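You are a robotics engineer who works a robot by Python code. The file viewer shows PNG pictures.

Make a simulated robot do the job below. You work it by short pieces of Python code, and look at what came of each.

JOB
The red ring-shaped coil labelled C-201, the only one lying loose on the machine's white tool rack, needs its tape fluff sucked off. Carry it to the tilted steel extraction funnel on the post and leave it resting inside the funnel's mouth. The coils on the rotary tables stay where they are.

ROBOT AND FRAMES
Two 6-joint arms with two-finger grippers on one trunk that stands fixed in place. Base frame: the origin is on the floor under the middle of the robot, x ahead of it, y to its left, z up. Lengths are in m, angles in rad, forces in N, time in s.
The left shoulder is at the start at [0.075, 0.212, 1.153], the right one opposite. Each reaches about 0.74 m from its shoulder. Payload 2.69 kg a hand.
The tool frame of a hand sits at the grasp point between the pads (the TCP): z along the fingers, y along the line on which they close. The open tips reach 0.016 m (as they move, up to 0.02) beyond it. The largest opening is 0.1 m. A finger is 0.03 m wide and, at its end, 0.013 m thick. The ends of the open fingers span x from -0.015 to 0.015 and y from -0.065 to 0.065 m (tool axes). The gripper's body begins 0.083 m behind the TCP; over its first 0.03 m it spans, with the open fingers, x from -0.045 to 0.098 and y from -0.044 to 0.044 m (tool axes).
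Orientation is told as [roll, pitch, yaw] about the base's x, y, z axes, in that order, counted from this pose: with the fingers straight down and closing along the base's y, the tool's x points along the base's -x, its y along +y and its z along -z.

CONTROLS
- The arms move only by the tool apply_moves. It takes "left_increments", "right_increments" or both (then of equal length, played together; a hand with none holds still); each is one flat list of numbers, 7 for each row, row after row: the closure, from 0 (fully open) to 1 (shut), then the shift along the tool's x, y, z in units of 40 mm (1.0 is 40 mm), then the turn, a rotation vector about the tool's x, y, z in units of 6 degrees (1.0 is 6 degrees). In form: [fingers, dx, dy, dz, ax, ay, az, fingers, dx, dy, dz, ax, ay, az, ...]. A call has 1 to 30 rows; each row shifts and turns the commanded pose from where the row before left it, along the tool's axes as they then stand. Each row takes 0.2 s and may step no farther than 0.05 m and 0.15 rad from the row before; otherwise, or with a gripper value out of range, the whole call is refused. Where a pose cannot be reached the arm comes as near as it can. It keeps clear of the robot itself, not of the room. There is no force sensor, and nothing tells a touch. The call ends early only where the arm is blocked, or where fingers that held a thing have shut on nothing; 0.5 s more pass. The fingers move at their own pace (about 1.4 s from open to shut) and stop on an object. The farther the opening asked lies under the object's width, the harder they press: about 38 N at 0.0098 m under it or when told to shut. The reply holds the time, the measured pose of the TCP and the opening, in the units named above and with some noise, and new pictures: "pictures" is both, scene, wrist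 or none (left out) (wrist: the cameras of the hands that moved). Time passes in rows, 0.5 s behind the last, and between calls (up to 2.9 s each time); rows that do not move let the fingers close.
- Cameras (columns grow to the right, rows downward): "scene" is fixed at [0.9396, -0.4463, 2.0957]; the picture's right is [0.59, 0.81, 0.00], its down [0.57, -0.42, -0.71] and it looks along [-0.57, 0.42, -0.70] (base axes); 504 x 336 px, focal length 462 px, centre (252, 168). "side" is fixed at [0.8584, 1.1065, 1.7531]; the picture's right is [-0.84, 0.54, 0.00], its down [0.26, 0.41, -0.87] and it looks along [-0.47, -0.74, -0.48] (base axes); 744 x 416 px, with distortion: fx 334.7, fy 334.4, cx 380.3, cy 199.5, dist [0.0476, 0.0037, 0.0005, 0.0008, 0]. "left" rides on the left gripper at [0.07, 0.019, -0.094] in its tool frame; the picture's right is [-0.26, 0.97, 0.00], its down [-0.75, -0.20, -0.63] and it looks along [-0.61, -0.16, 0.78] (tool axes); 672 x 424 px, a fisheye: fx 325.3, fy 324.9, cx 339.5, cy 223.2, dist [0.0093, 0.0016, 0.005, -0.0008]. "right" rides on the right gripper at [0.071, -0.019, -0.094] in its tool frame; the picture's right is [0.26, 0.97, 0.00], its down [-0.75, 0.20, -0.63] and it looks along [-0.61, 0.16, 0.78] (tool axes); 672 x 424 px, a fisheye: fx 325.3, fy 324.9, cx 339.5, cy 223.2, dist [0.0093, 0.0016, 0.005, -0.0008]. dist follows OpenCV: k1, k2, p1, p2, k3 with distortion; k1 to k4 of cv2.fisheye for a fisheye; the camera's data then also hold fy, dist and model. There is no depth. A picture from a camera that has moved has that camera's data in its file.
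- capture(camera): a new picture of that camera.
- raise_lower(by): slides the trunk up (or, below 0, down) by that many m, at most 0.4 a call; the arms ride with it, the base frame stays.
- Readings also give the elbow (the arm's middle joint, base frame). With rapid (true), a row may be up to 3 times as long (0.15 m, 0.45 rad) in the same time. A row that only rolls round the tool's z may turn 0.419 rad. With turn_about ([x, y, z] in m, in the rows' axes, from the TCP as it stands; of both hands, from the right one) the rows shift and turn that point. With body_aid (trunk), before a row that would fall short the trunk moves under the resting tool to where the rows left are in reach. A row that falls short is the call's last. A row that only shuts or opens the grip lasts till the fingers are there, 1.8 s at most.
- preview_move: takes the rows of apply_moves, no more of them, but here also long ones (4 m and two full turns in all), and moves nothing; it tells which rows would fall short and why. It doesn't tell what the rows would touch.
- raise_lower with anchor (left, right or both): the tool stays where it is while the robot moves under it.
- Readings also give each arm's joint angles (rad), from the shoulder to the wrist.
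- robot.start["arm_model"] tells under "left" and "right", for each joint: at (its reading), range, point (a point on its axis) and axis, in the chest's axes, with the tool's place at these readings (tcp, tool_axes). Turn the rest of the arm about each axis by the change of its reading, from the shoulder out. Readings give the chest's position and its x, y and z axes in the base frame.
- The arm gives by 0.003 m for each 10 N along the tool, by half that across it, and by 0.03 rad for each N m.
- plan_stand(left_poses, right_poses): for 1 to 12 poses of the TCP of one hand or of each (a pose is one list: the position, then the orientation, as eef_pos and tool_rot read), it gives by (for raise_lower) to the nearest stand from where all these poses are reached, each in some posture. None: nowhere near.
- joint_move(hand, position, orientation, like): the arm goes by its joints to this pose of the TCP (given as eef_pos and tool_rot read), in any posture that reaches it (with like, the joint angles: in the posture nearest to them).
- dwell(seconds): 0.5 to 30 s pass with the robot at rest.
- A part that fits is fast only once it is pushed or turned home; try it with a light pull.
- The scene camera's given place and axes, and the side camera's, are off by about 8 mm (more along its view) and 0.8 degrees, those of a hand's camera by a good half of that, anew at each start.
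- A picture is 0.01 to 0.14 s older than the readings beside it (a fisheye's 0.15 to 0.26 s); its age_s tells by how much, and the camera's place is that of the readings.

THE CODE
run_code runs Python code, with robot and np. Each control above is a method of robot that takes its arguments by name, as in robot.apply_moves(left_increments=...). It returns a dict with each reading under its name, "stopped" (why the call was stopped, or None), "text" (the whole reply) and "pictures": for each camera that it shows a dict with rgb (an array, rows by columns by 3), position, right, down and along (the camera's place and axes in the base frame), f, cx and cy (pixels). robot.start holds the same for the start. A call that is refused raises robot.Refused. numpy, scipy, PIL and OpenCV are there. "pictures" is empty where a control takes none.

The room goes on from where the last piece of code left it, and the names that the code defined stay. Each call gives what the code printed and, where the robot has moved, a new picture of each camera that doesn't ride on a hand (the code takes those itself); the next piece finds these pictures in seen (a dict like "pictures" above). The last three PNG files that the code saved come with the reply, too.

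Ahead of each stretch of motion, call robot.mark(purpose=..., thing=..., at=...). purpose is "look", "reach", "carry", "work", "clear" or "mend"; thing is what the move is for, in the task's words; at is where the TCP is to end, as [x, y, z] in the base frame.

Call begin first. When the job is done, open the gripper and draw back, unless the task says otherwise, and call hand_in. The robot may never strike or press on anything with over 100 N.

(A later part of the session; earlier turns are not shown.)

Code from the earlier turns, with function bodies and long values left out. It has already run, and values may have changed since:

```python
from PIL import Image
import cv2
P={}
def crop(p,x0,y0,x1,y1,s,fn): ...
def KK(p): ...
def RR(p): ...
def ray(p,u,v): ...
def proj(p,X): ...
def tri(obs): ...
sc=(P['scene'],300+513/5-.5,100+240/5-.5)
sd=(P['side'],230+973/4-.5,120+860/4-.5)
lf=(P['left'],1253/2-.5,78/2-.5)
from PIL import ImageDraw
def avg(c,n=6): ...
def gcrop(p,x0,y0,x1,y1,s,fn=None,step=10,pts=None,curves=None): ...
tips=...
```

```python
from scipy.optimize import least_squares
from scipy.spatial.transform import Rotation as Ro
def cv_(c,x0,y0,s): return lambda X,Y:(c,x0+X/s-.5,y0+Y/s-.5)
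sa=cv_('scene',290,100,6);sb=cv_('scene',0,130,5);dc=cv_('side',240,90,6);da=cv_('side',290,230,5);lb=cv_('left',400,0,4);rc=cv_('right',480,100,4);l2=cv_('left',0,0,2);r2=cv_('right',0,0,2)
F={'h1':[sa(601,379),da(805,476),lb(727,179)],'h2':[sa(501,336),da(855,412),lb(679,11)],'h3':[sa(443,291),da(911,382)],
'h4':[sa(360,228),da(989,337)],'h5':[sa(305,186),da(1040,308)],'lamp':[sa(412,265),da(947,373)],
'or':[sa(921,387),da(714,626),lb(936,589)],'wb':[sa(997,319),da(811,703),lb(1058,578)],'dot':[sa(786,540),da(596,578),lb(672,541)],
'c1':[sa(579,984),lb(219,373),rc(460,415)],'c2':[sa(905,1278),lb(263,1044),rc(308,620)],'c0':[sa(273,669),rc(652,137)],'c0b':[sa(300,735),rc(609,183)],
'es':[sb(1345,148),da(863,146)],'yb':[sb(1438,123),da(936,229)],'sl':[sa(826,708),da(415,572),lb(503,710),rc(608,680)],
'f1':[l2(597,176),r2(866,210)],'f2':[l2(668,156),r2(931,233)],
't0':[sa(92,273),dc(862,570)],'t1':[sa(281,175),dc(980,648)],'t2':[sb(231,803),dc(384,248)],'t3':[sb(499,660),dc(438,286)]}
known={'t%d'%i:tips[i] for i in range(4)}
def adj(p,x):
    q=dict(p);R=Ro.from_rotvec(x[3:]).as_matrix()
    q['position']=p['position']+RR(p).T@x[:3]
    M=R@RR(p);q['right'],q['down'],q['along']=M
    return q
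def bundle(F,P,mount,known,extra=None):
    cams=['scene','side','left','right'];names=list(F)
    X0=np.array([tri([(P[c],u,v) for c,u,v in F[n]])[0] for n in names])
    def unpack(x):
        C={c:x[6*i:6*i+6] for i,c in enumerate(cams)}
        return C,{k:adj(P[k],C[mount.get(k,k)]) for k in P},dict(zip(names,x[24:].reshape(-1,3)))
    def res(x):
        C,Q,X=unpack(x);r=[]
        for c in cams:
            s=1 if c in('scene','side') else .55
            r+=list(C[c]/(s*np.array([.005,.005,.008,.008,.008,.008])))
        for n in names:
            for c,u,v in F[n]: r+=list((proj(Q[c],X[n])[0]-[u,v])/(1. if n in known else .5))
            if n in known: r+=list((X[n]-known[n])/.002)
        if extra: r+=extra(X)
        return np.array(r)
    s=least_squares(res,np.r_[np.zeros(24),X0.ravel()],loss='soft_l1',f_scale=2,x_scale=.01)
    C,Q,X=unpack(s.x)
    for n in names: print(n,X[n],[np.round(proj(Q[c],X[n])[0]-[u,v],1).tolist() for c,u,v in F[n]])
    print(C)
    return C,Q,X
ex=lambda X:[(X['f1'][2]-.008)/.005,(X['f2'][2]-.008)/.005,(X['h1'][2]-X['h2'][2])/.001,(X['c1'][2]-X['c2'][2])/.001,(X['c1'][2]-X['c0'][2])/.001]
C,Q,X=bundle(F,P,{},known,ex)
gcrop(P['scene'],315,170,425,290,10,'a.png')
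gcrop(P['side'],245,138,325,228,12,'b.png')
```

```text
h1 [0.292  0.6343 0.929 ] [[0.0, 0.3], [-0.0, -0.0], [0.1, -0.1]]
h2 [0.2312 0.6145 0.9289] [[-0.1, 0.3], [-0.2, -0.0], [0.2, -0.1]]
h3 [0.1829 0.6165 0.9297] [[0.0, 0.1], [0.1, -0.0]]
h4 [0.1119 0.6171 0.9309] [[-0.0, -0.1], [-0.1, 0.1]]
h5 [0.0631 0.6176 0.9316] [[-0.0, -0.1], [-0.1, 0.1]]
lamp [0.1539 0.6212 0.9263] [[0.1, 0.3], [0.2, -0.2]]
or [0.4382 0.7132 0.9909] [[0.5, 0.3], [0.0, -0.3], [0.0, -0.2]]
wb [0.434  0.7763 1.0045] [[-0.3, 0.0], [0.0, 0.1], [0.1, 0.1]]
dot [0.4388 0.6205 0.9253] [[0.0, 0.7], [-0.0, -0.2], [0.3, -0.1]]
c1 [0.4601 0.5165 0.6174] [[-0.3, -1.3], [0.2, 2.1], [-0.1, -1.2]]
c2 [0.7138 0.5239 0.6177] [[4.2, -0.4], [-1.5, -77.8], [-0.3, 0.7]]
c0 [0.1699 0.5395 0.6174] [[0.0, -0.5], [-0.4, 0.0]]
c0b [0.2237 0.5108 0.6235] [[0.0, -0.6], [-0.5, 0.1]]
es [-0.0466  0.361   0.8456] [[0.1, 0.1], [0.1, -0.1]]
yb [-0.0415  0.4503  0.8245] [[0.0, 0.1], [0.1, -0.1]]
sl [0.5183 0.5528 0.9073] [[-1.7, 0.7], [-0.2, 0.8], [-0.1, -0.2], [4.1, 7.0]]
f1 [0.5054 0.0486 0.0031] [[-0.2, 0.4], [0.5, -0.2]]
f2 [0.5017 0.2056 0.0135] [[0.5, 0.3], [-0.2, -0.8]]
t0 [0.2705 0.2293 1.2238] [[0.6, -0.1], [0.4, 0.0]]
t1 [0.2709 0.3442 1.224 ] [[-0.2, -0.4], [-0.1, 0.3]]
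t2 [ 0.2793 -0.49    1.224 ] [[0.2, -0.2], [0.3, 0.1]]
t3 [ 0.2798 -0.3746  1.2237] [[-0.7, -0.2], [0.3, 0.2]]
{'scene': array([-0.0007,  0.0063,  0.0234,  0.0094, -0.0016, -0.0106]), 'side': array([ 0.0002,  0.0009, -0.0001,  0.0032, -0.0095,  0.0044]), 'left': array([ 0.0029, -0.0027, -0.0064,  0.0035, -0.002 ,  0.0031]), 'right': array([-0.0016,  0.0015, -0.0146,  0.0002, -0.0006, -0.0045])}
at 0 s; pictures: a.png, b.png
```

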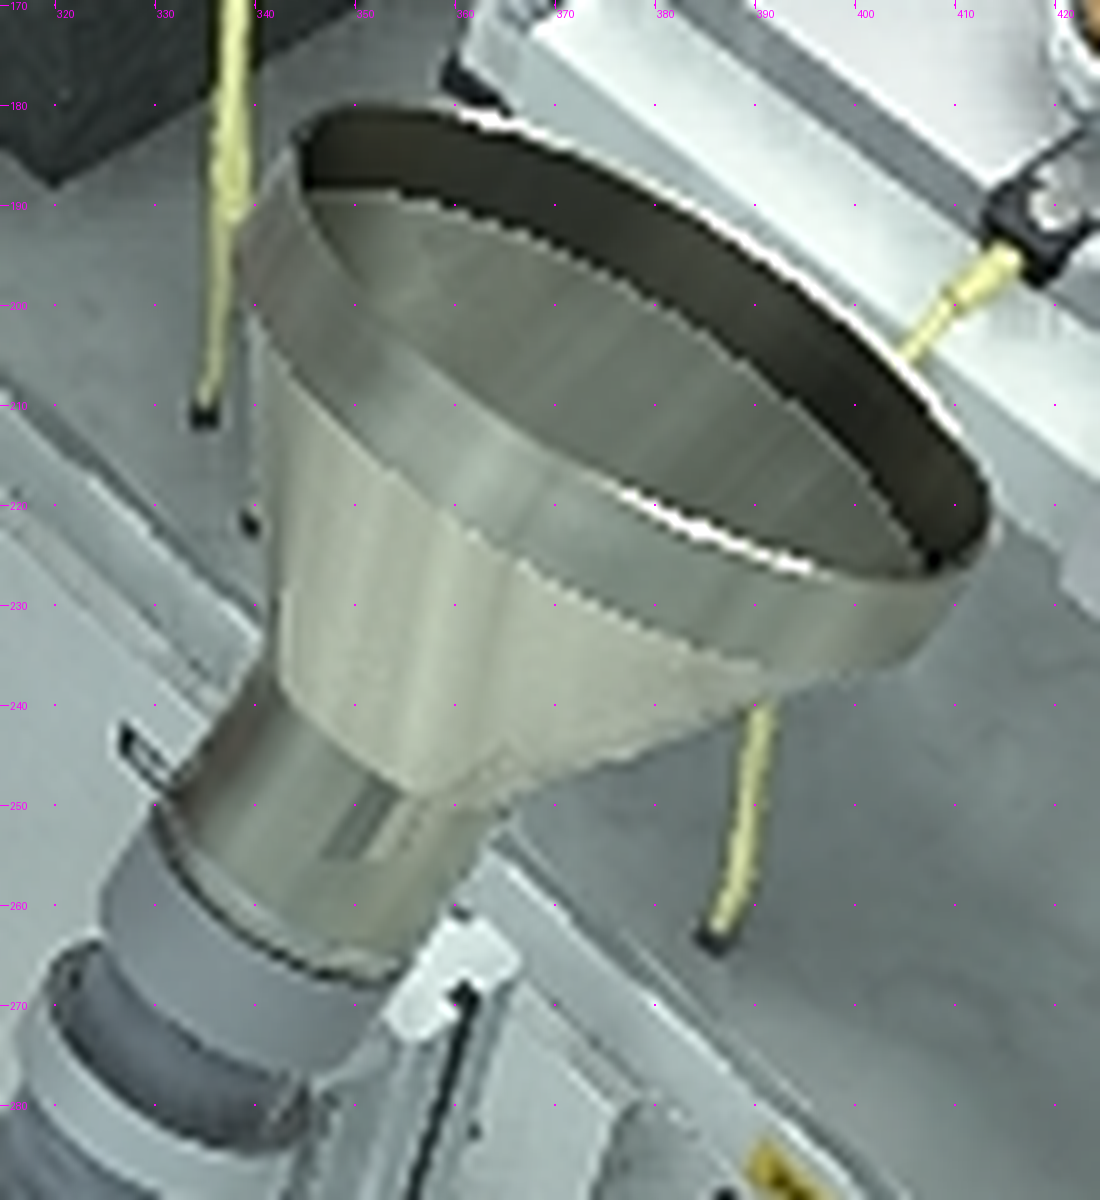

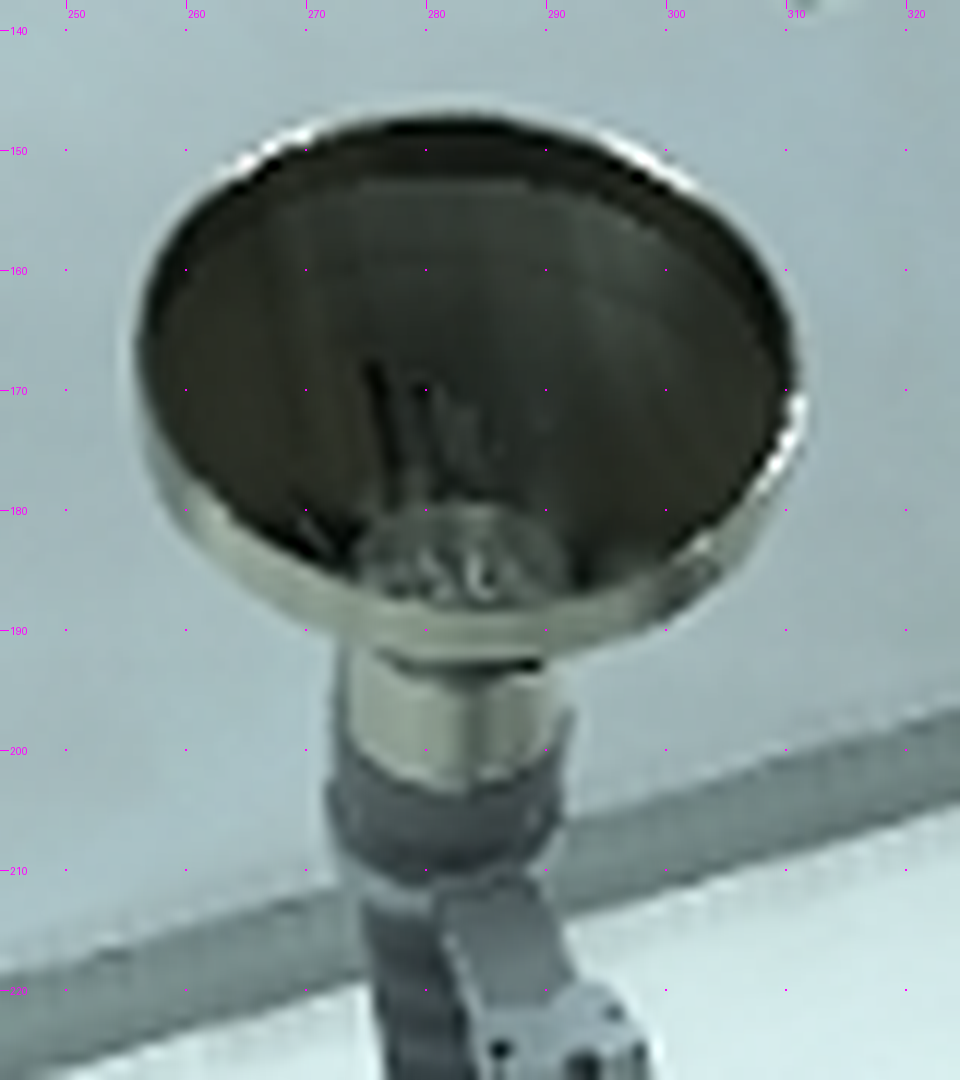

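```python
F['c2']=[F['c2'][0],F['c2'][2]]; del F['sl']
C,Q,X=bundle(F,P,{},known,ex)
s10=cv_('scene',315,170,10);d12=cv_('side',245,138,12)
rim=[s10(*p) for p in [(296,150),(320,115),(380,102),(480,118),(600,158),(740,230),(860,325),(945,410),(990,495),(975,555),(920,581),(800,567),(700,532),(630,495),(480,400),(380,313),(315,220)]]+[d12(*p) for p in [(137,345),(160,260),(250,165),(320,130),(440,112),(560,127),(650,162),(740,235),(790,330),(797,410),(765,485),(700,548),(600,594),(490,610),(380,598),(260,548),(175,460)]]
band=[s10(*p) for p in [(340,190),(440,200),(560,240),(680,313),(790,403),(880,500),(270,340),(360,445),(480,537),(600,608),(720,655)]]+[d12(*p) for p in [(440,176),(560,188),(660,235),(330,185)]]
neck=[s10(*p) for p in [(272,660),(300,715),(350,760),(410,795),(470,808)]]+[d12(*p) for p in [(460,500),(395,515),(355,560),(530,520),(570,570)]]
def basis(n):
    a=np.cross(n,[0,1,0.1]);a/=np.linalg.norm(a);return a,np.cross(n,a)
def circ(c,n,r,N=361):
    a,b=basis(n);t=np.linspace(0,2*np.pi,N)[:,None];return c+r*(np.cos(t)*a+np.sin(t)*b)
def cres(Q,obs,c,n,r):
    cc=circ(c,n,r);pr={};out=[]
    for k,u,v in obs:
        if k not in pr: pr[k]=proj(Q[k],cc).astype(np.float32)
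        out.append(cv2.pointPolygonTest(pr[k].reshape(-1,1,2),(float(u),float(v)),True))
    return out
def nv(a,b): n=np.array([a,b,1.]);return n/np.linalg.norm(n)
def fr(x):
    n=nv(x[3],x[4]);c=x[:3]
    return cres(Q,rim,c,n,x[5])+cres(Q,band,c-n*x[6],n,x[5])+cres(Q,neck,c-n*x[7],n,x[8])
s=least_squares(fr,[.58,.15,1.33,0,.5,.09,.02,.1,.03],diff_step=1e-3);fu=s.x
print(fu,nv(*fu[3:5]),np.degrees(np.arccos(nv(*fu[3:5])[2])),np.std(s.fun))
def fcurves(p,x):
    n=nv(x[3],x[4]);c=x[:3]
    return [proj(p,circ(c,n,x[5])),proj(p,circ(c-n*x[6],n,x[5])),proj(p,circ(c-n*x[7],n,x[8]))]
gcrop(P['scene'],315,170,425,290,8,'a.png',curves=fcurves(Q['scene'],fu))
gcrop(P['side'],445,310,500,365,16,'b.png')
gcrop(P['left'],580,0,665,85,11,'c.png')
```

```text
h1 [0.2943 0.6326 0.9323] [[0.1, -0.1], [0.1, 0.0], [-0.1, -0.0]]
h2 [0.2336 0.6129 0.9322] [[0.0, -0.1], [-0.0, -0.0], [-0.0, 0.0]]
h3 [0.1855 0.6141 0.9317] [[0.0, 0.0], [0.0, -0.0]]
h4 [0.1145 0.6146 0.9324] [[-0.0, -0.1], [-0.1, 0.1]]
h5 [0.0657 0.615  0.9329] [[-0.0, -0.1], [-0.1, 0.1]]
lamp [0.1565 0.6187 0.9281] [[0.1, 0.2], [0.2, -0.2]]
or [0.4402 0.7108 0.9945] [[0.4, 0.1], [-0.1, -0.2], [0.0, -0.2]]
wb [0.4361 0.7736 1.0082] [[-0.3, -0.2], [-0.0, 0.2], [0.0, 0.1]]
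dot [0.4406 0.6185 0.9288] [[-0.2, 0.4], [-0.1, -0.1], [0.3, -0.1]]
c1 [0.4628 0.5204 0.6047] [[-0.2, -0.2], [0.1, 0.2], [-0.1, -0.2]]
c2 [0.7076 0.5212 0.6048] [[0.1, -0.2], [-0.3, -0.2]]
c0 [0.1687 0.543  0.6046] [[-0.1, 0.2], [0.3, 0.1]]
c0b [0.2225 0.5156 0.6094] [[0.0, 0.1], [0.1, -0.0]]
es [-0.0443  0.3587  0.8461] [[0.0, 0.1], [0.1, -0.1]]
yb [-0.039   0.4478  0.8251] [[0.0, 0.0], [0.0, -0.0]]
f1 [0.5048 0.0475 0.0014] [[-0.5, 0.0], [0.4, 0.3]]
f2 [0.5016 0.2044 0.0105] [[0.2, -0.1], [-0.2, -0.1]]
t0 [0.2706 0.2295 1.2241] [[0.4, 0.0], [0.4, 0.1]]
t1 [0.2711 0.3443 1.2243] [[-0.4, -0.2], [0.1, 0.5]]
t2 [ 0.2789 -0.491   1.2242] [[0.6, -0.4], [-0.1, 0.2]]
t3 [ 0.2795 -0.375   1.2239] [[-0.4, -0.3], [0.0, 0.4]]
{'scene': array([ 0.0015, -0.0004,  0.0186,  0.0144, -0.0002, -0.0093]), 'side': array([ 0.0005,  0.0004,  0.0061,  0.0027, -0.0089,  0.0011]), 'left': array([ 0.0022,  0.0006, -0.0067,  0.0023, -0.0017,  0.0009]), 'right': array([ 0.0009, -0.0008,  0.0004, -0.0032, -0.0027, -0.0004])}
[0.5832 0.1488 1.3354 0.0121 0.5603 0.0809 0.0242 0.107  0.0316] [0.0106 0.4888 0.8723] 29.26883177282467 0.2657594630203298
at 0 s; pictures: a.png, b.png, c.png
```

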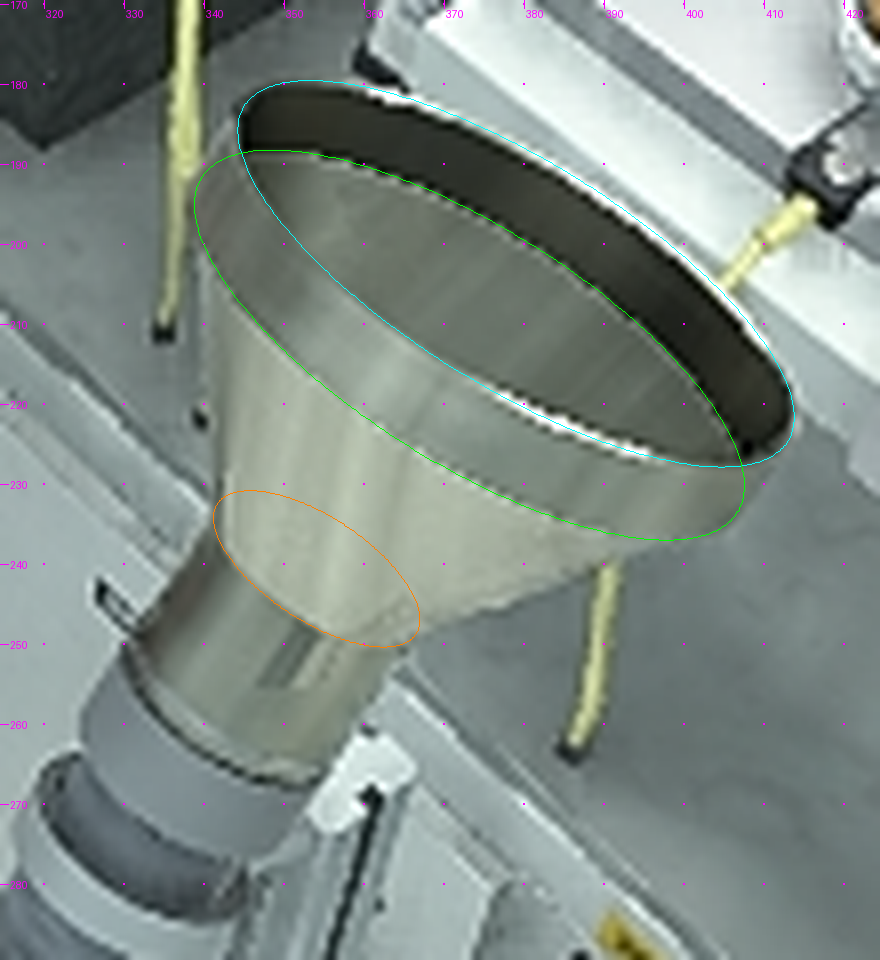

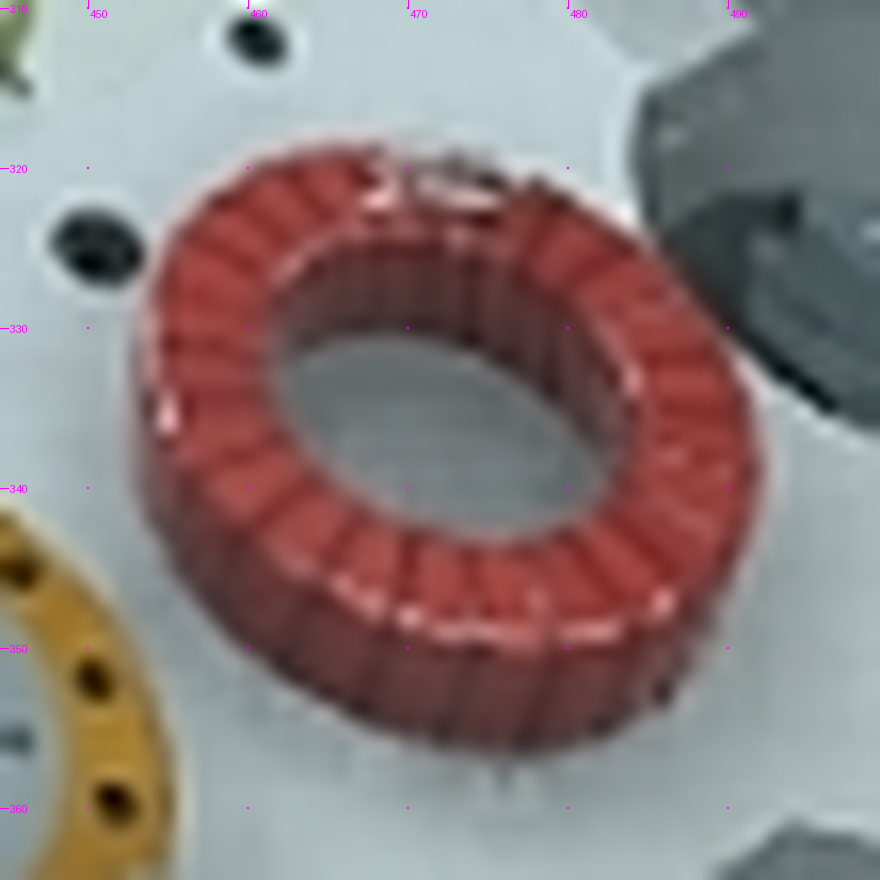

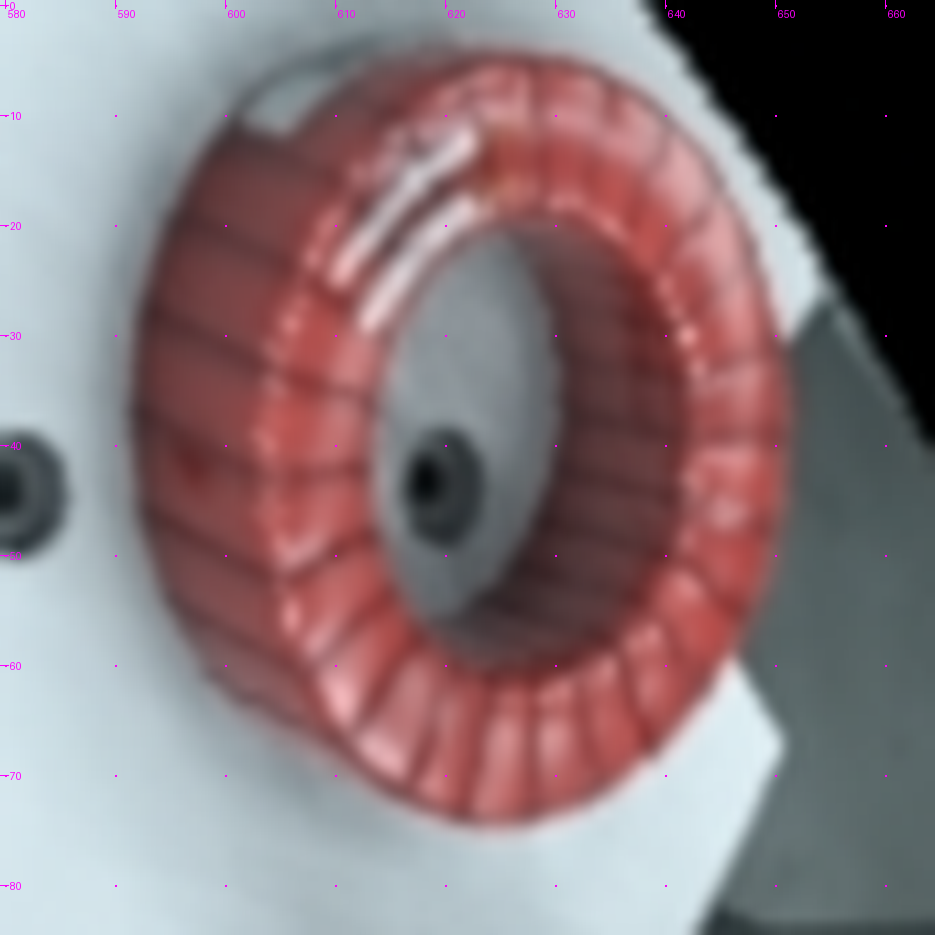

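```python
d16=cv_('side',445,310,16);l11=cv_('left',580,0,11)
oT=[d16(*p) for p in [(165,245),(240,175),(350,145),(560,195),(660,275),(745,385),(762,460)]]+[l11(*p) for p in [(540,55),(660,115),(745,225),(793,430),(770,585),(690,720),(600,797),(500,828),(410,803)]]
oB=[d16(*p) for p in [(165,560),(260,670),(380,735),(520,758),(640,725)]]+[l11(*p) for p in [(230,120),(165,235),(133,410),(150,560),(205,670)]]
iT=[d16(*p) for p in [(290,435),(370,510),(490,543),(590,520)]]+[l11(*p) for p in [(385,360),(378,480),(410,590),(440,265)]]
iB=[d16(*p) for p in [(310,350),(390,335),(490,360),(580,430)]]+[l11(*p) for p in [(530,265),(562,380),(545,490),(490,585)]]
ez=np.array([0,0,1.])
def cr(x):
    T=np.r_[x[:2],x[2]];B=np.r_[x[:2],x[3]]
    return cres(Q,oT,T,ez,x[4])+cres(Q,oB,B,ez,x[4])+cres(Q,iT,T,ez,x[5])+cres(Q,iB,B,ez,x[5])
s=least_squares(cr,[.285,.695,.96,.93,.045,.025],diff_step=1e-3);co=s.x;print(co,np.std(s.fun))
def ccurves(p,x): return [proj(p,circ(np.r_[x[:2],z],ez,r)) for z in x[2:4] for r in x[4:6]]
gcrop(P['side'],445,310,500,365,12,'a.png',curves=ccurves(Q['side'],co))
gcrop(P['left'],580,0,665,85,8,'b.png',curves=ccurves(Q['left'],co))
gcrop(P['scene'],375,125,430,175,12,'c.png',curves=ccurves(Q['scene'],co))
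```

```text
[0.2831 0.7035 0.9604 0.9339 0.0521 0.0316] 0.2911147905337511
at 0 s; pictures: a.png, b.png, c.png
```

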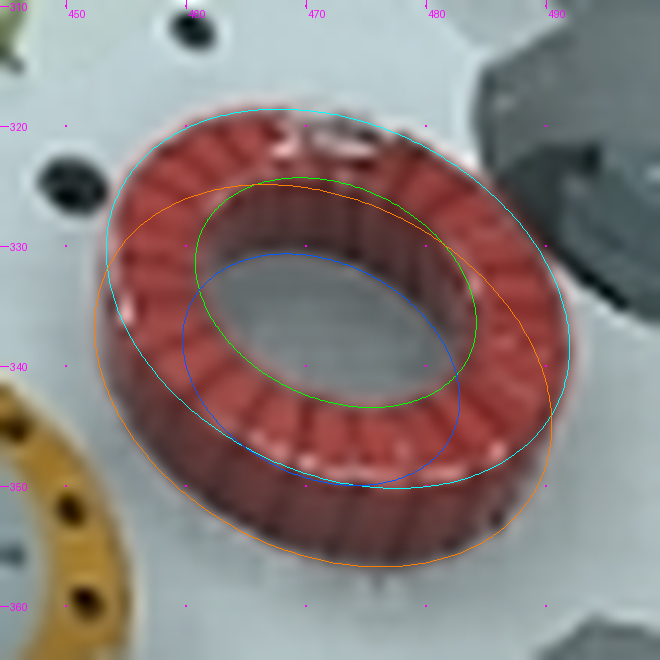

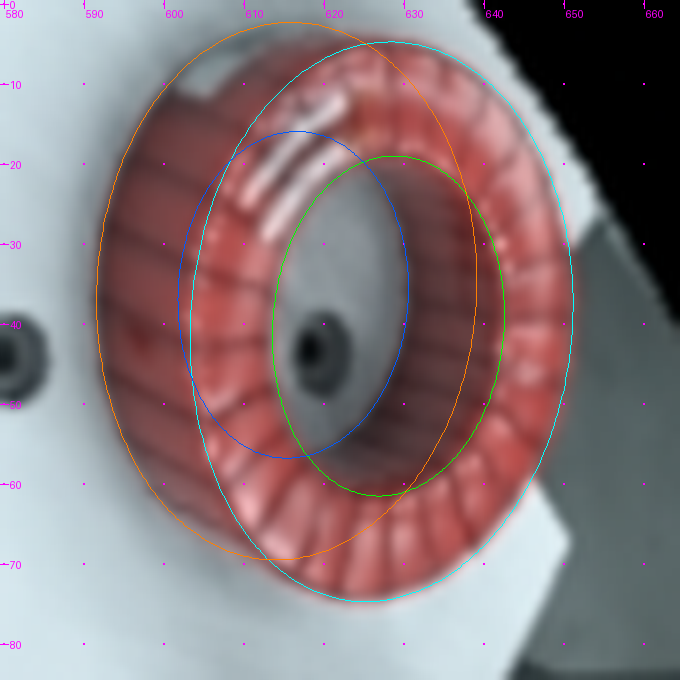

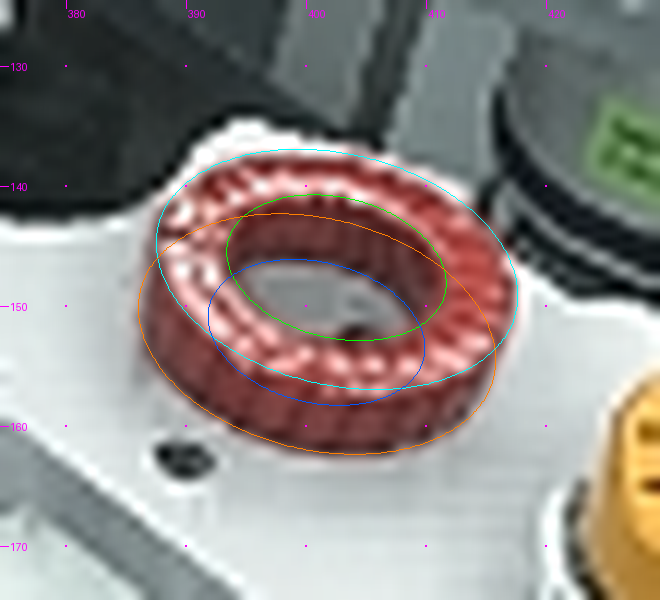

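```python
AM=robot.start['arm_model']['left']
def fk(q):
    R=np.eye(3);t=np.zeros(3);pts=[]
    for i in range(7):
        p=np.array(AM['point'][i]);pts.append(R@p+t)
        Ri=Ro.from_rotvec(np.array(AM['axis'][i])*(q[i]-AM['at'][i])).as_matrix()
        t=t+R@(p-Ri@p);R=R@Ri
    return R@np.array(AM['tcp'])+t,R@np.array(AM['tool_axes']).T,pts
rng=np.array(AM['range']);idx=[0,1,3,4,5,6]
def ik(p,R,cz,q0):
    def full(x): q=np.zeros(7);q[idx]=x;return q
    def r(x):
        a,B,_=fk(full(x));return np.r_[a+[0,0,cz]-p,.2*Ro.from_matrix(B@R.T).as_rotvec()]
    s=least_squares(r,np.clip(np.array(q0)[idx],rng[idx,0]+1e-4,rng[idx,1]-1e-4),bounds=(rng[idx,0],rng[idx,1]))
    return full(s.x),np.linalg.norm(s.fun)
R0=np.diag([-1.,1,-1])
def Rt(rpy): return Ro.from_euler('xyz',rpy).as_matrix()@R0
def rpy(R): return Ro.from_matrix(R@R0.T).as_euler('xyz')
n=np.array([0,.5,.8660254]);fc=fu[:3];up=np.array([0,-.8660254,.5])
seat=fc-n*0.070
for pitch in [0,-8,-15]:
    Rg=Rt([0,np.radians(pitch),0]);pg=np.array([co[0],co[1]-.040,.959])
    q=np.array(AM['at'])
    for u in np.linspace(0,1,8): q,e=ik((1-u)*np.array([.27,.287,1.24])+u*pg,Rg,1.152,q)
    print(pitch,'grasp',Rg[:,2],q,round(e,4))
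    for al in [0,12]:
        Rr=Ro.from_euler('x',-np.radians(30+al)).as_matrix()
        pp=seat-up*.052+Rr@np.array([0,-.092,.027])
        for back in [0,.1]:
            q2=q.copy()
            for u in np.linspace(0,1,10):
                q2,e=ik((1-u)*(pg+[0,0,.22])+u*(pp+n*back),Ro.from_euler('x',-u*np.radians(30+al)).as_matrix()@Rg,1.372,q2)
            print('  ',al,back,pp+n*back,q2,round(e,4))
        print('  ',robot.plan_stand(left_poses=[list(pp)+list(rpy(Rr@Rg)),list(pp+.1*n)+list(rpy(Rr@Rg))])['text'])
```

```text
0 grasp [ 0.  0. -1.] [-0.539   1.9132  0.      1.4008 -1.5691  1.037  -3.002 ] 0.1124
   0 0 [0.5832 0.0927 1.3182] [ 1.4395  0.415   0.      0.5755 -2.2257  1.9425 -2.8695] 0.0
   0 0.1 [0.5832 0.1427 1.4048] [ 1.6952  0.5536  0.      0.2742 -2.2687  2.0022 -3.002 ] 0.0067
   by: None
   12 0 [0.5832 0.1085 1.3304] [ 1.3794  0.4862  0.      0.5595 -1.9982  1.8971 -2.8951] 0.0
   12 0.1 [0.5832 0.1585 1.417 ] [ 1.6341  0.6219  0.      0.2643 -2.0477  1.9815 -3.002 ] 0.0086
   by: None
-8 grasp [ 0.1392  0.     -0.9903] [-0.5773  1.911   0.      1.3907 -1.558   0.9152 -3.002 ] 0.1114
   0 0 [0.5832 0.0927 1.3182] [ 1.3192  0.4232  0.      0.8769 -2.2043  1.9174 -2.7293] 0.0
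   0 0.1 [0.5832 0.1427 1.4048] [ 1.5627  0.5656  0.      0.593  -2.1918  2.0019 -2.8545] 0.0
   by: None
   12 0 [0.5832 0.1085 1.3304] [ 1.2568  0.501   0.      0.8571 -1.9677  1.8318 -2.7369] 0.0
   12 0.1 [0.5832 0.1585 1.417 ] [ 1.5161  0.6362  0.      0.5407 -1.9724  1.9418 -2.8605] 0.0
   by: None
-15 grasp [ 0.2588  0.     -0.9659] [-0.6263  1.9093  0.      1.3831 -1.5465  0.7823 -3.002 ] 0.1124
   0 0 [0.5832 0.0927 1.3182] [ 1.2397  0.4283  0.      1.08   -2.2166  1.8775 -2.6388] 0.0
   0 0.1 [0.5832 0.1427 1.4048] [ 1.4589  0.58    0.      0.85   -2.1481  1.9693 -2.7264] 0.0
   by: 0.2
   12 0 [0.5832 0.1085 1.3304] [ 1.1754  0.5128  0.      1.0585 -1.9773  1.7633 -2.6314] 0.0
   12 0.1 [0.5832 0.1585 1.417 ] [ 1.4046  0.6555  0.      0.8066 -1.9218  1.8781 -2.7133] 0.0
   by: 0.2
at 0 s; pictures: scene, side
```

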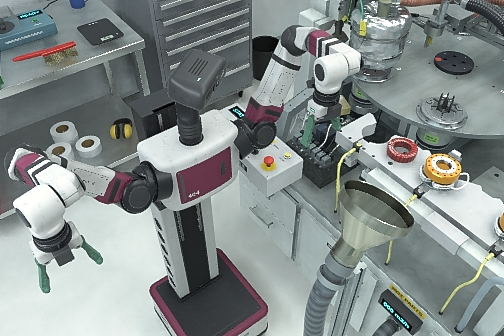

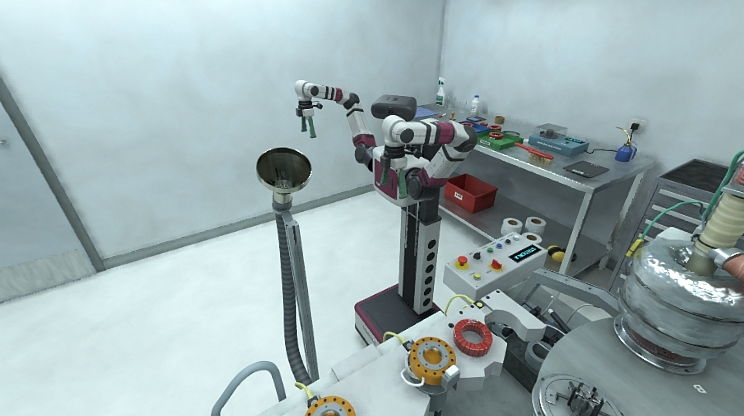

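```python
def Rz(d): return Ro.from_euler('z',d,degrees=True).as_matrix()
def Rx(d): return Ro.from_euler('x',d,degrees=True).as_matrix()
def Ry(d): return Ro.from_euler('y',d,degrees=True).as_matrix()
def onz(p,u,v,z): o,d=ray(p,u,v);return o+d*(z-o[2])/d[2]
for uv in [l11(345,280),l11(500,150),l11(260,120)]:
    w=onz(Q['left'],uv[1],uv[2],.962)-np.r_[co[:2],0];print('lead angle',np.degrees(np.arctan2(w[1],w[0])))
for pitch in [0,-6,-10]:
    for yg in [40,50,60]:
        pg=np.r_[co[:2],.959]+Rz(yg)@[0,-.04,0];q=np.array(AM['at']);mn=0
        for u in np.linspace(0,1,12):
            q,e=ik((1-u)*np.array([.27,.287,1.24])+u*pg,Rz(u*yg)@Ry(u*pitch)@R0,1.152,q);mn=min(mn,q[6])
        print(pitch,yg,'grasp',pg,q,round(e,4),mn)
    for yp in [0,10,20]:
        Rf=Rx(-30)@Rz(yp);Rr=Rf@Rx(-12)
        pp=seat+Rf@[0,.052,0]+Rr@np.array([0,-.092,.027]);Rp=Rr@Ry(pitch)@R0
        q2,e=ik(pp,Rp,1.372,[1.2568,0.501,0,0.8571,-1.9677,1.8318,-2.7369])
        print('   place',yp,pp,q2,round(e,4),robot.plan_stand(left_poses=[list(pp)+list(rpy(Rp))])['text'])
```

```text
lead angle -119.78843757380625
lead angle -164.6122019895493
lead angle -128.08925575600298
0 40 grasp [0.3088 0.6728 0.959 ] [ 0.0169  1.5951  0.      0.8956 -1.6501  1.5049 -3.002 ] 0.0415 -3.0019699999999996
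0 50 grasp [0.3138 0.6778 0.959 ] [ 0.2023  1.5263  0.      0.7201 -1.7859  1.5948 -3.002 ] 0.0274 -3.0019699999999996
0 60 grasp [0.3178 0.6835 0.959 ] [ 0.4114  1.4708  0.      0.5151 -1.9672  1.6487 -3.002 ] 0.0164 -3.0019699999999996
   place 0 [0.5832 0.1085 1.3304] [ 1.3794  0.4862  0.      0.5595 -1.9982  1.8971 -2.8951] 0.0 by: None
   place 10 [0.5889 0.109  1.3302] [ 1.3703  0.4879  0.      0.5829 -2.0043  1.8694 -2.7146] 0.0 by: None
   place 20 [0.5943 0.1102 1.3294] [ 1.3623  0.4899  0.      0.6055 -2.0167  1.8449 -2.5356] 0.0 by: None
-6 40 grasp [0.3088 0.6728 0.959 ] [-0.0993  1.6395  0.      0.9396 -1.5473  1.3712 -3.002 ] 0.032 -3.0019699999999996
-6 50 grasp [0.3138 0.6778 0.959 ] [ 0.1033  1.5583  0.      0.7691 -1.6914  1.4885 -3.002 ] 0.0156 -3.0019699999999996
-6 60 grasp [0.3178 0.6835 0.959 ] [ 0.3418  1.4883  0.      0.5612 -1.9003  1.5764 -3.002 ] 0.003 -3.001969999208412
   place 0 [0.5832 0.1085 1.3304] [ 1.2833  0.4973  0.      0.7919 -1.9704  1.8502 -2.7713] 0.0 by: 0.2
   place 10 [0.5889 0.109  1.3302] [ 1.2846  0.4958  0.      0.8072 -2.0006  1.8314 -2.5942] 0.0 by: 0.2
   place 20 [0.5943 0.1102 1.3294] [ 1.2889  0.494   0.      0.8165 -2.0362  1.8181 -2.4209] 0.0 by: 0.2
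-10 40 grasp [0.3088 0.6728 0.959 ] [-0.1912  1.6746  0.      0.9718 -1.469   1.2679 -3.002 ] 0.0266 -3.0019699999999996
-10 50 grasp [0.3138 0.6778 0.959 ] [ 0.0184  1.5856  0.      0.8074 -1.6121  1.4017 -3.002 ] 0.0083 -3.0019699999999996
-10 60 grasp [0.3178 0.6835 0.959 ] [ 0.2101  1.5229  0.      0.6699 -1.7896  1.4918 -2.937 ] 0.0 -2.9600716011572414
   place 0 [0.5832 0.1085 1.3304] [ 1.2319  0.5046  0.      0.9184 -1.9675  1.8127 -2.7048] 0.0 by: 0.2
   place 10 [0.5889 0.109  1.3302] [ 1.2393  0.5004  0.      0.9306 -2.0124  1.8029 -2.5283] 0.0 by: 0.2
   place 20 [0.5943 0.1102 1.3294] [ 1.2506  0.4955  0.      0.9341 -2.0617  1.7997 -2.3571] 0.0 by: 0.2
at 0 s; pictures: scene, side
```

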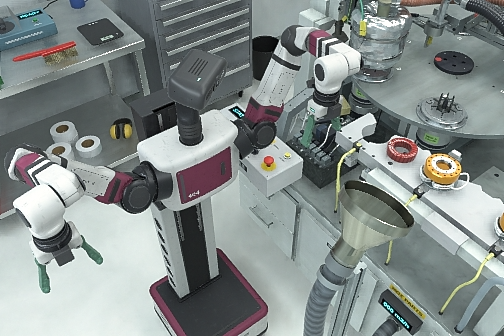

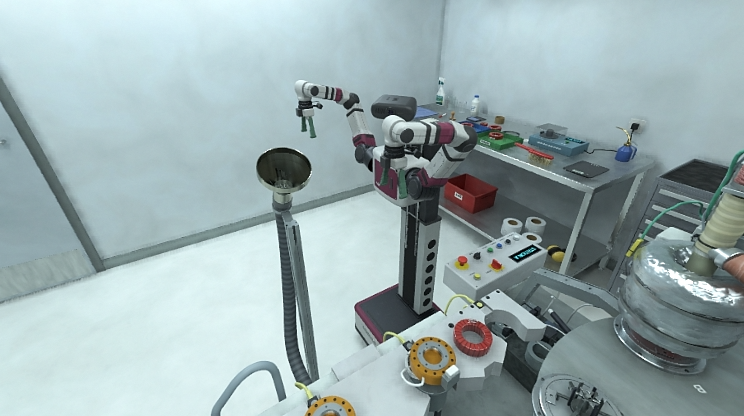

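```python
for uv in [sa(780,430),sa(790,475),sa(830,497)]: print('base',onz(Q['scene'],uv[1],uv[2],.945))
for uv in [lb(865,382),lb(790,420),lb(740,510)]: print('base',onz(Q['left'],uv[1],uv[2],.936))
print('orange',onz(Q['left'],*lb(915,422)[1:],.97))
from scipy.spatial.transform import Slerp
def rows_from(p0,Rr0,poses):
    out=[];p,R=np.array(p0),Rr0
    for g,pn,Rn in poses:
        d=R.T@(pn-p);w=Ro.from_matrix(R.T@Rn).as_rotvec()
        assert np.linalg.norm(d)<.0499 and np.linalg.norm(w)<.1499,(d,w)
        out+=[float(g)]+list(map(float,d/.04))+list(map(float,np.degrees(w)/6));p,R=pn,Rn
    return out
def bez(Ps,u):
    Ps=[np.array(p,float) for p in Ps]
    while len(Ps)>1: Ps=[(1-u)*a+u*b for a,b in zip(Ps,Ps[1:])]
    return Ps[0]
ss=lambda u:u*u*(3-2*u)
YG,PI=72,-8
Rg=Rz(YG)@Ry(PI)@R0;pg=np.r_[co[:2],.959]+Rz(YG)@[-.0015,-.04,0]
ppre=pg-Rg[:,2]*.07
p0=np.array([.2706,.2873,1.2405]);Rs=R0
N=18;poses=[];q=np.array(AM['at'])
for i in range(1,N+1):
    u=ss(i/N);p=bez([p0,[.30,.45,1.21],ppre-Rg[:,2]*.11+[0,-.01,0],ppre],u)
    w=1-(1-u)**2
    R=Rz(YG*w)@Ry(PI*u)@R0;poses.append((.52*min(1,i/(N-4)),p,R))
    q,e=ik(p,R,1.152,q);print(p,q,round(e,4))
print(ik(pg,Rg,1.152,q))
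try:
    rows=rows_from(p0,Rs,poses)
    print(robot.preview_move(left_increments=rows+[.52,0,0,.9,0,0,0]*2)['text'])
except AssertionError as e: print(e)
```

```text
base [0.3905 0.6699 0.945 ]
base [0.4165 0.6464 0.945 ]
base [0.4407 0.6506 0.945 ]
base [0.3774 0.7093 0.936 ]
base [0.3905 0.6688 0.936 ]
base [0.4271 0.6469 0.936 ]
orange [0.3805 0.7069 0.97  ]
[0.2714 0.2917 1.2397] [ 0.2817  2.544   0.      1.7364 -0.5682  1.6997 -2.9419] 0.0
[0.2736 0.3042 1.2372] [ 0.2861  2.4988  0.      1.7173 -0.6137  1.7202 -2.8832] 0.0
[0.2769 0.3241 1.233 ] [ 0.2956  2.4284  0.      1.6846 -0.6865  1.7556 -2.7986] 0.0
[0.281  0.3505 1.2269] [ 0.3137  2.3369  0.      1.6367 -0.7849  1.8076 -2.7025] 0.0
[0.2855 0.3825 1.2188] [ 0.3455  2.2283  0.      1.5721 -0.9096  1.877  -2.6097] 0.0
[0.2903 0.4186 1.2084] [ 0.4037  2.102   0.      1.4904 -1.0676  1.9675 -2.5332] 0.0
[0.295  0.4574 1.1957] [ 0.3968  2.0328  0.      1.3741 -1.1984  2.0071 -2.5245] 0.004
[0.2994 0.4971 1.1807] [ 0.362   1.9865  0.      1.242  -1.3087  2.0071 -2.5515] 0.0064
[0.3034 0.5357 1.1638] [ 0.3685  1.9207  0.      1.1168 -1.441   2.0071 -2.5828] 0.0056
[0.3069 0.5714 1.1453] [ 0.2504  1.9227  0.      1.0021 -1.4401  1.9037 -2.6213] 0.0025
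[0.3098 0.6027 1.1257] [ 0.3659  1.8164  0.      0.9049 -1.6382  1.9242 -2.65  ] 0.0
[0.3122 0.6287 1.1056] [ 0.4631  1.7325  0.      0.8003 -1.8111  1.9201 -2.6993] 0.0
[0.3141 0.6487 1.0861] [ 0.5116  1.6773  0.      0.7114 -1.9181  1.8824 -2.742 ] 0.0
[0.3155 0.6629 1.0678] [ 0.5314  1.638   0.      0.6451 -1.9791  1.8353 -2.7724] 0.0
[0.3165 0.6721 1.0519] [ 0.5285  1.6106  0.      0.6041 -2.0041  1.7902 -2.7896] 0.0
[0.3172 0.6773 1.0394] [ 0.5122  1.5927  0.      0.5849 -2.0061  1.7539 -2.7963] 0.0
[0.3176 0.6797 1.0312] [ 0.4949  1.5825  0.      0.5794 -1.9995  1.7303 -2.7972] 0.0
[0.3177 0.6804 1.0283] [ 0.4875  1.5792  0.      0.5788 -1.9958  1.7219 -2.7969] 0.0
(array([ 0.4077,  1.4715,  0.    ,  0.5193, -1.9897,  1.567 , -2.8221]), np.float64(1.6066079623121792e-09))
left hand would fall short: row 7, 8, 20 (row 7: joint 5 at its end (1 is at the shoulder); short by 0.011 m and 0.035 rad; another posture of the arm reaches the last pose; with body_aid the robot looks for a place from which the rows are in reach)
at 0 s; pictures: scene, side
```

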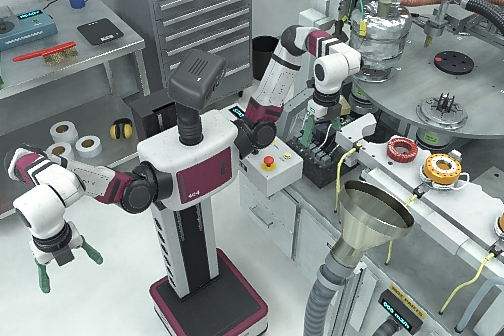

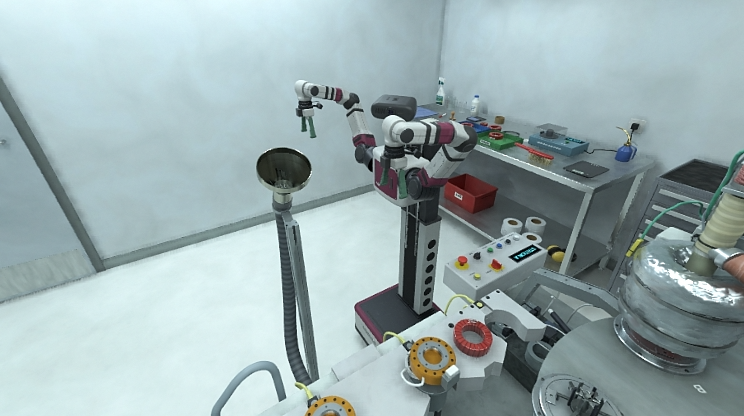

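```python
def plan_app(YG,PI,verbose=False):
    Rg=Rz(YG)@Ry(PI)@R0;pg=np.r_[co[:2],.960]+Rz(YG)@[-.0015,-.04,0]
    ppre=pg+np.array([0,0,.065])+Rz(YG)@[-.008,0,0]
    N=16;poses=[];q=np.array(AM['at']);qs=[]
    for i in range(1,N+1):
        u=ss(i/N);p=bez([p0,[.29,.43,1.15],ppre+[-.008,-.05,.06],ppre],u)
        w=1-(1-u)**1.6
        R=Rz(YG*w)@Ry(PI*(1-(1-u)**2.5))@R0;poses.append((.54*min(1,i/(N-4)),p,R))
        q,e=ik(p,R,1.152,q);qs.append(q)
        if verbose: print(p,q,round(e,4))
    qs=np.array(qs);print(YG,PI,qs.min(0),qs.max(0),ik(pg,Rg,1.152,q))
    rows=rows_from(p0,Rs,poses)
    rr=rows_from(p0,Rs,poses+[(.54,(pg+ppre)/2,Rg),(.54,pg,Rg),(.54,pg+[.002,.004,-.002],Rg)])
    print(robot.preview_move(left_increments=rr)['text'])
    return rows,poses,pg,Rg
for YG,PI in [(68,-10),(66,-12),(64,-14)]: plan_app(YG,PI)
```

```text
68 -10 [-0.1284  1.6145  0.      0.6656 -1.8567  1.5413 -2.9344] [ 0.561   2.5347  0.      1.7567 -0.5762  2.0071 -2.4501] (array([ 0.2812,  1.5045,  0.    ,  0.6321, -1.876 ,  1.5197, -2.8171]), np.float64(2.590847271371314e-12))
left hand would fall short: row 5, 6, 7, 8, 9 (row 5: joint 5 at its end (1 is at the shoulder); short by 0.014 m and 0.052 rad; another posture of the arm reaches the last pose; with body_aid the robot looks for a place from which the rows are in reach)
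66 -12 [-0.2175  1.6576  0.      0.7415 -1.7344  1.4309 -2.9344] [ 0.5739  2.5341  0.      1.7613 -0.5767  2.0071 -2.4524] (array([ 0.1808,  1.5335,  0.    ,  0.715 , -1.7939,  1.4622, -2.7949]), np.float64(1.4043930041173043e-10))
left hand would fall short: row 5, 6, 7, 8, 9, 11 (row 5: joint 5 at its end (1 is at the shoulder); short by 0.017 m and 0.052 rad; another posture of the arm reaches the last pose; with body_aid the robot looks for a place from which the rows are in reach)
64 -14 [-0.2887  1.7124  0.      0.8105 -1.5967  1.3375 -2.9344] [ 0.5866  2.5336  0.      1.7659 -0.5773  2.0071 -2.4547] (array([ 0.0804,  1.566 ,  0.    ,  0.7891, -1.714 ,  1.3938, -2.7785]), np.float64(1.4395983265710433e-12))
left hand would fall short: row 5, 6, 7, 8, 9, 10, 17 (row 5: joint 5 at its end (1 is at the shoulder); short by 0.021 m and 0.07 rad; another posture of the arm reaches the last pose; with body_aid the robot looks for a place from which the rows are in reach)
at 0 s; pictures: scene, side
```

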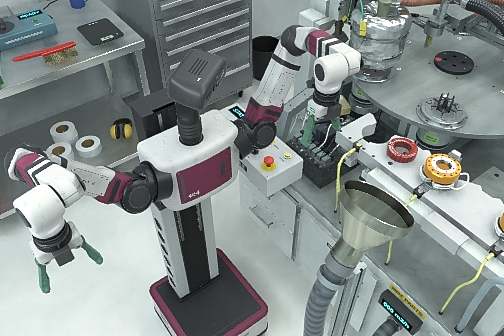

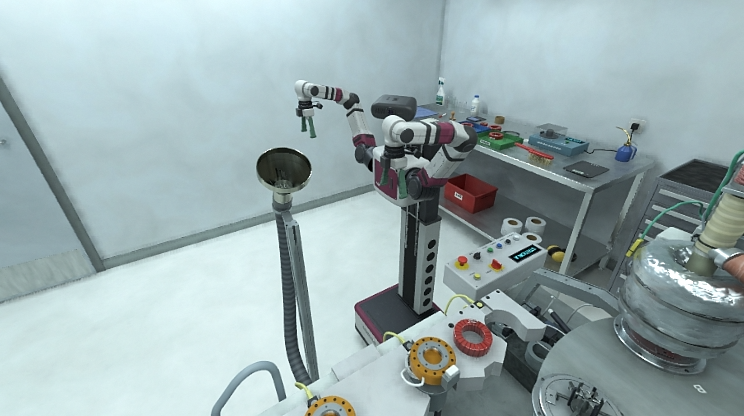

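```python
YG,PI=68,-10
Rg=Rz(YG)@Ry(PI)@R0;pg=np.r_[co[:2],.960]+Rz(YG)@[-.0015,-.04,0]
ppre=pg+np.array([0,0,.07])+Rz(YG)@[-.010,0,0]
q0=np.array(AM['at']);q1,e=ik(ppre,Rg,1.152,[0.2812,1.5045,0,0.6321,-1.876,1.5197,-2.8171]);print(q1,e)
N=16;poses=[]
for i in range(1,N+1):
    u=.7*ss(i/N)+.3*i/N;a,B,pts=fk(q0+(q1-q0)*u);a=a+[0,0,1.152]
    poses.append((.54*min(1,i/(N-4)),a,B));print(a,np.degrees(rpy(B)).round(1),pts[3]+[0,0,1.152])
rows=rows_from(p0,Rs,poses)
print(robot.preview_move(left_increments=rows_from(p0,Rs,poses+[(.54,(pg+ppre)/2,Rg),(.54,pg,Rg)]))['text'])
```

```text
[ 0.3361  1.627   0.      0.6776 -1.8425  1.661  -2.7945] 5.681935108292145e-12
[0.2776 0.2973 1.2423] [ 0.2 -1.7  1. ] [0.0523 0.3759 1.3897]
[0.288  0.313  1.2447] [ 0.3 -4.2  2.6] [0.0544 0.3847 1.3835]
[0.3008 0.3344 1.247 ] [ 0.4 -7.2  5.1] [0.0573 0.3957 1.3751]
[0.3148 0.361  1.2485] [  0.2 -10.6   8.4] [0.061  0.4083 1.3643]
[0.3287 0.3924 1.2479] [ -0.3 -13.8  12.7] [0.0654 0.4217 1.3514]
[0.3413 0.4278 1.2441] [ -1.2 -16.7  18. ] [0.0706 0.4351 1.3364]
[0.3513 0.4659 1.2357] [ -2.4 -18.8  24. ] [0.0764 0.448  1.3197]
[0.3579 0.505  1.222 ] [ -3.7 -20.   30.7] [0.0827 0.4597 1.3016]
[0.3607 0.5431 1.2027] [ -4.8 -20.3  37.5] [0.0893 0.4698 1.2827]
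[0.3595 0.5783 1.1782] [ -5.4 -19.5  44.1] [0.096  0.4781 1.2637]
[0.3549 0.6088 1.1501] [ -5.4 -18.1  50.3] [0.1025 0.4846 1.245 ]
[0.3476 0.6335 1.1202] [ -4.8 -16.3  55.6] [0.1087 0.4892 1.2275]
[0.3387 0.6522 1.0911] [ -3.7 -14.3  60.1] [0.1143 0.4923 1.2118]
[0.3296 0.6652 1.0649] [ -2.3 -12.5  63.7] [0.119  0.494  1.1986]
[0.3216 0.6734 1.0439] [ -1.  -11.   66.3] [0.1227 0.4949 1.1883]
[0.3159 0.6778 1.03  ] [  0. -10.  68.] [0.1251 0.4953 1.1816]
left hand would fall short: row 17, 18 (row 17: joint 1, 6 at its end (1 is at the shoulder); short by 0.013 m and 0.017 rad; another posture of the arm reaches the last pose; with body_aid the robot looks for a place from which the rows are in reach)
at 0 s; pictures: scene, side
```

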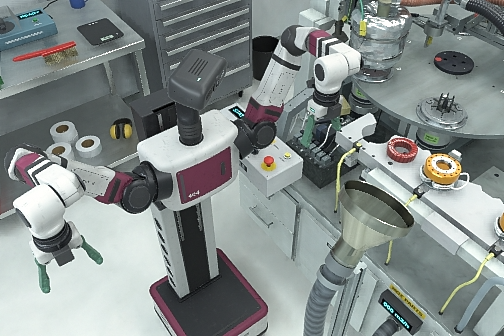

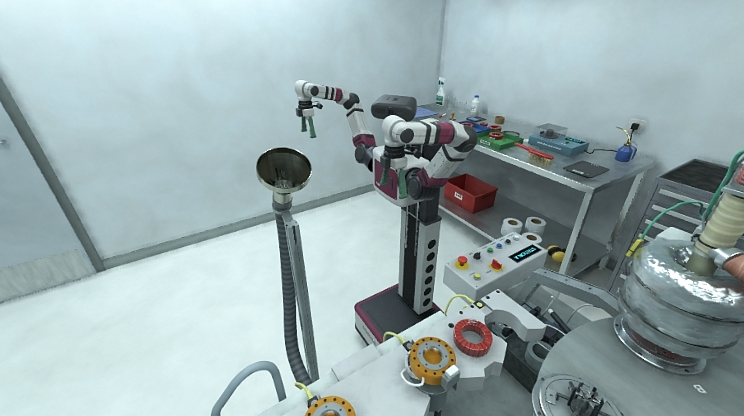

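```python
def jac(q):
    a,B,_=fk(q);J=[]
    for i in idx:
        d=np.array(q,float);d[i]+=1e-5;a2,B2,_=fk(d);J.append(np.r_[a2-a,.2*Ro.from_matrix(B2@B.T).as_rotvec()]/1e-5)
    J=np.array(J).T;return round(np.linalg.det(J)*1e5,2),round(np.linalg.svd(J)[1][-1],4)
for u in np.linspace(0,1,11): print(round(u,1),jac(q0+(q1-q0)*u))
rs=np.random.RandomState(0)
def allik(p,R,cz,n=50):
    S=[]
    for i in range(n):
        q,e=ik(p,R,cz,rs.uniform(rng[:,0],rng[:,1]))
        if e<1e-5 and not any(np.abs(q-s).max()<.02 for s in S): S.append(q)
    return S
for yg in [68,80,90]:
    print('yaw',yg)
    for q in allik(np.r_[co[:2],.960]+Rz(yg)@[-.0015,-.04,0],Rz(yg)@Ry(-10)@R0,1.152): print(q,jac(q),fk(q)[2][3]+[0,0,1.152])
Rr=Rx(-42);pp=seat+Rx(-30)@[0,.052,0]+Rr@np.array([0,-.092,.027])
print('place')
for q in allik(pp,Rr@Ry(-10)@R0,1.372): print(q,jac(q),fk(q)[2][3]+[0,0,1.372])
```

```text
0.0 (np.float64(10.48), np.float64(0.083))
0.1 (np.float64(10.05), np.float64(0.0744))
0.2 (np.float64(9.18), np.float64(0.0639))
0.3 (np.float64(7.88), np.float64(0.0519))
0.4 (np.float64(6.18), np.float64(0.0387))
0.5 (np.float64(4.16), np.float64(0.0248))
0.6 (np.float64(1.93), np.float64(0.011))
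0.7 (np.float64(-0.36), np.float64(0.002))
0.8 (np.float64(-2.56), np.float64(0.0131))
0.9 (np.float64(-4.47), np.float64(0.0217))
1.0 (np.float64(-5.91), np.float64(0.0271))
yaw 68
[ 0.2812  1.5045  0.      0.6321 -1.876   1.5197 -2.8171] (np.float64(-7.56), np.float64(0.0332)) [0.1303 0.4956 1.1449]
[ 0.1277  1.5015  0.      1.198   1.3328 -1.5445  0.8471] (np.float64(6.23), np.float64(0.0307)) [0.1129 0.4979 1.1365]
yaw 80
[ 0.2712  1.4216  0.      1.0898  1.1817 -1.6401  0.9778] (np.float64(6.54), np.float64(0.03)) [0.135  0.493  1.1214]
[ 0.4209  1.4681  0.      0.5301 -2.0356  1.5529 -2.6708] (np.float64(-7.21), np.float64(0.0303)) [0.1489 0.4916 1.1443]
yaw 90
[ 0.5556  1.4399  0.      0.4121 -2.1836  1.562  -2.5686] (np.float64(-6.06), np.float64(0.0246)) [0.1667 0.4869 1.1484]
[ 0.3971  1.3612  0.      0.968   1.048  -1.696   1.0622] (np.float64(6.24), np.float64(0.0267)) [0.157  0.4868 1.1143]
place
[ 1.1833  0.4086  0.      1.4381  1.2332 -1.9431  0.9149] (np.float64(16.1), np.float64(0.0763)) [0.3626 0.263  1.3138]
[ 1.2319  0.5046  0.      0.9184 -1.9675  1.8127 -2.7048] (np.float64(-20.65), np.float64(0.0683)) [0.3626 0.2843 1.3369]
at 0 s; pictures: none, as the robot has not moved
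```

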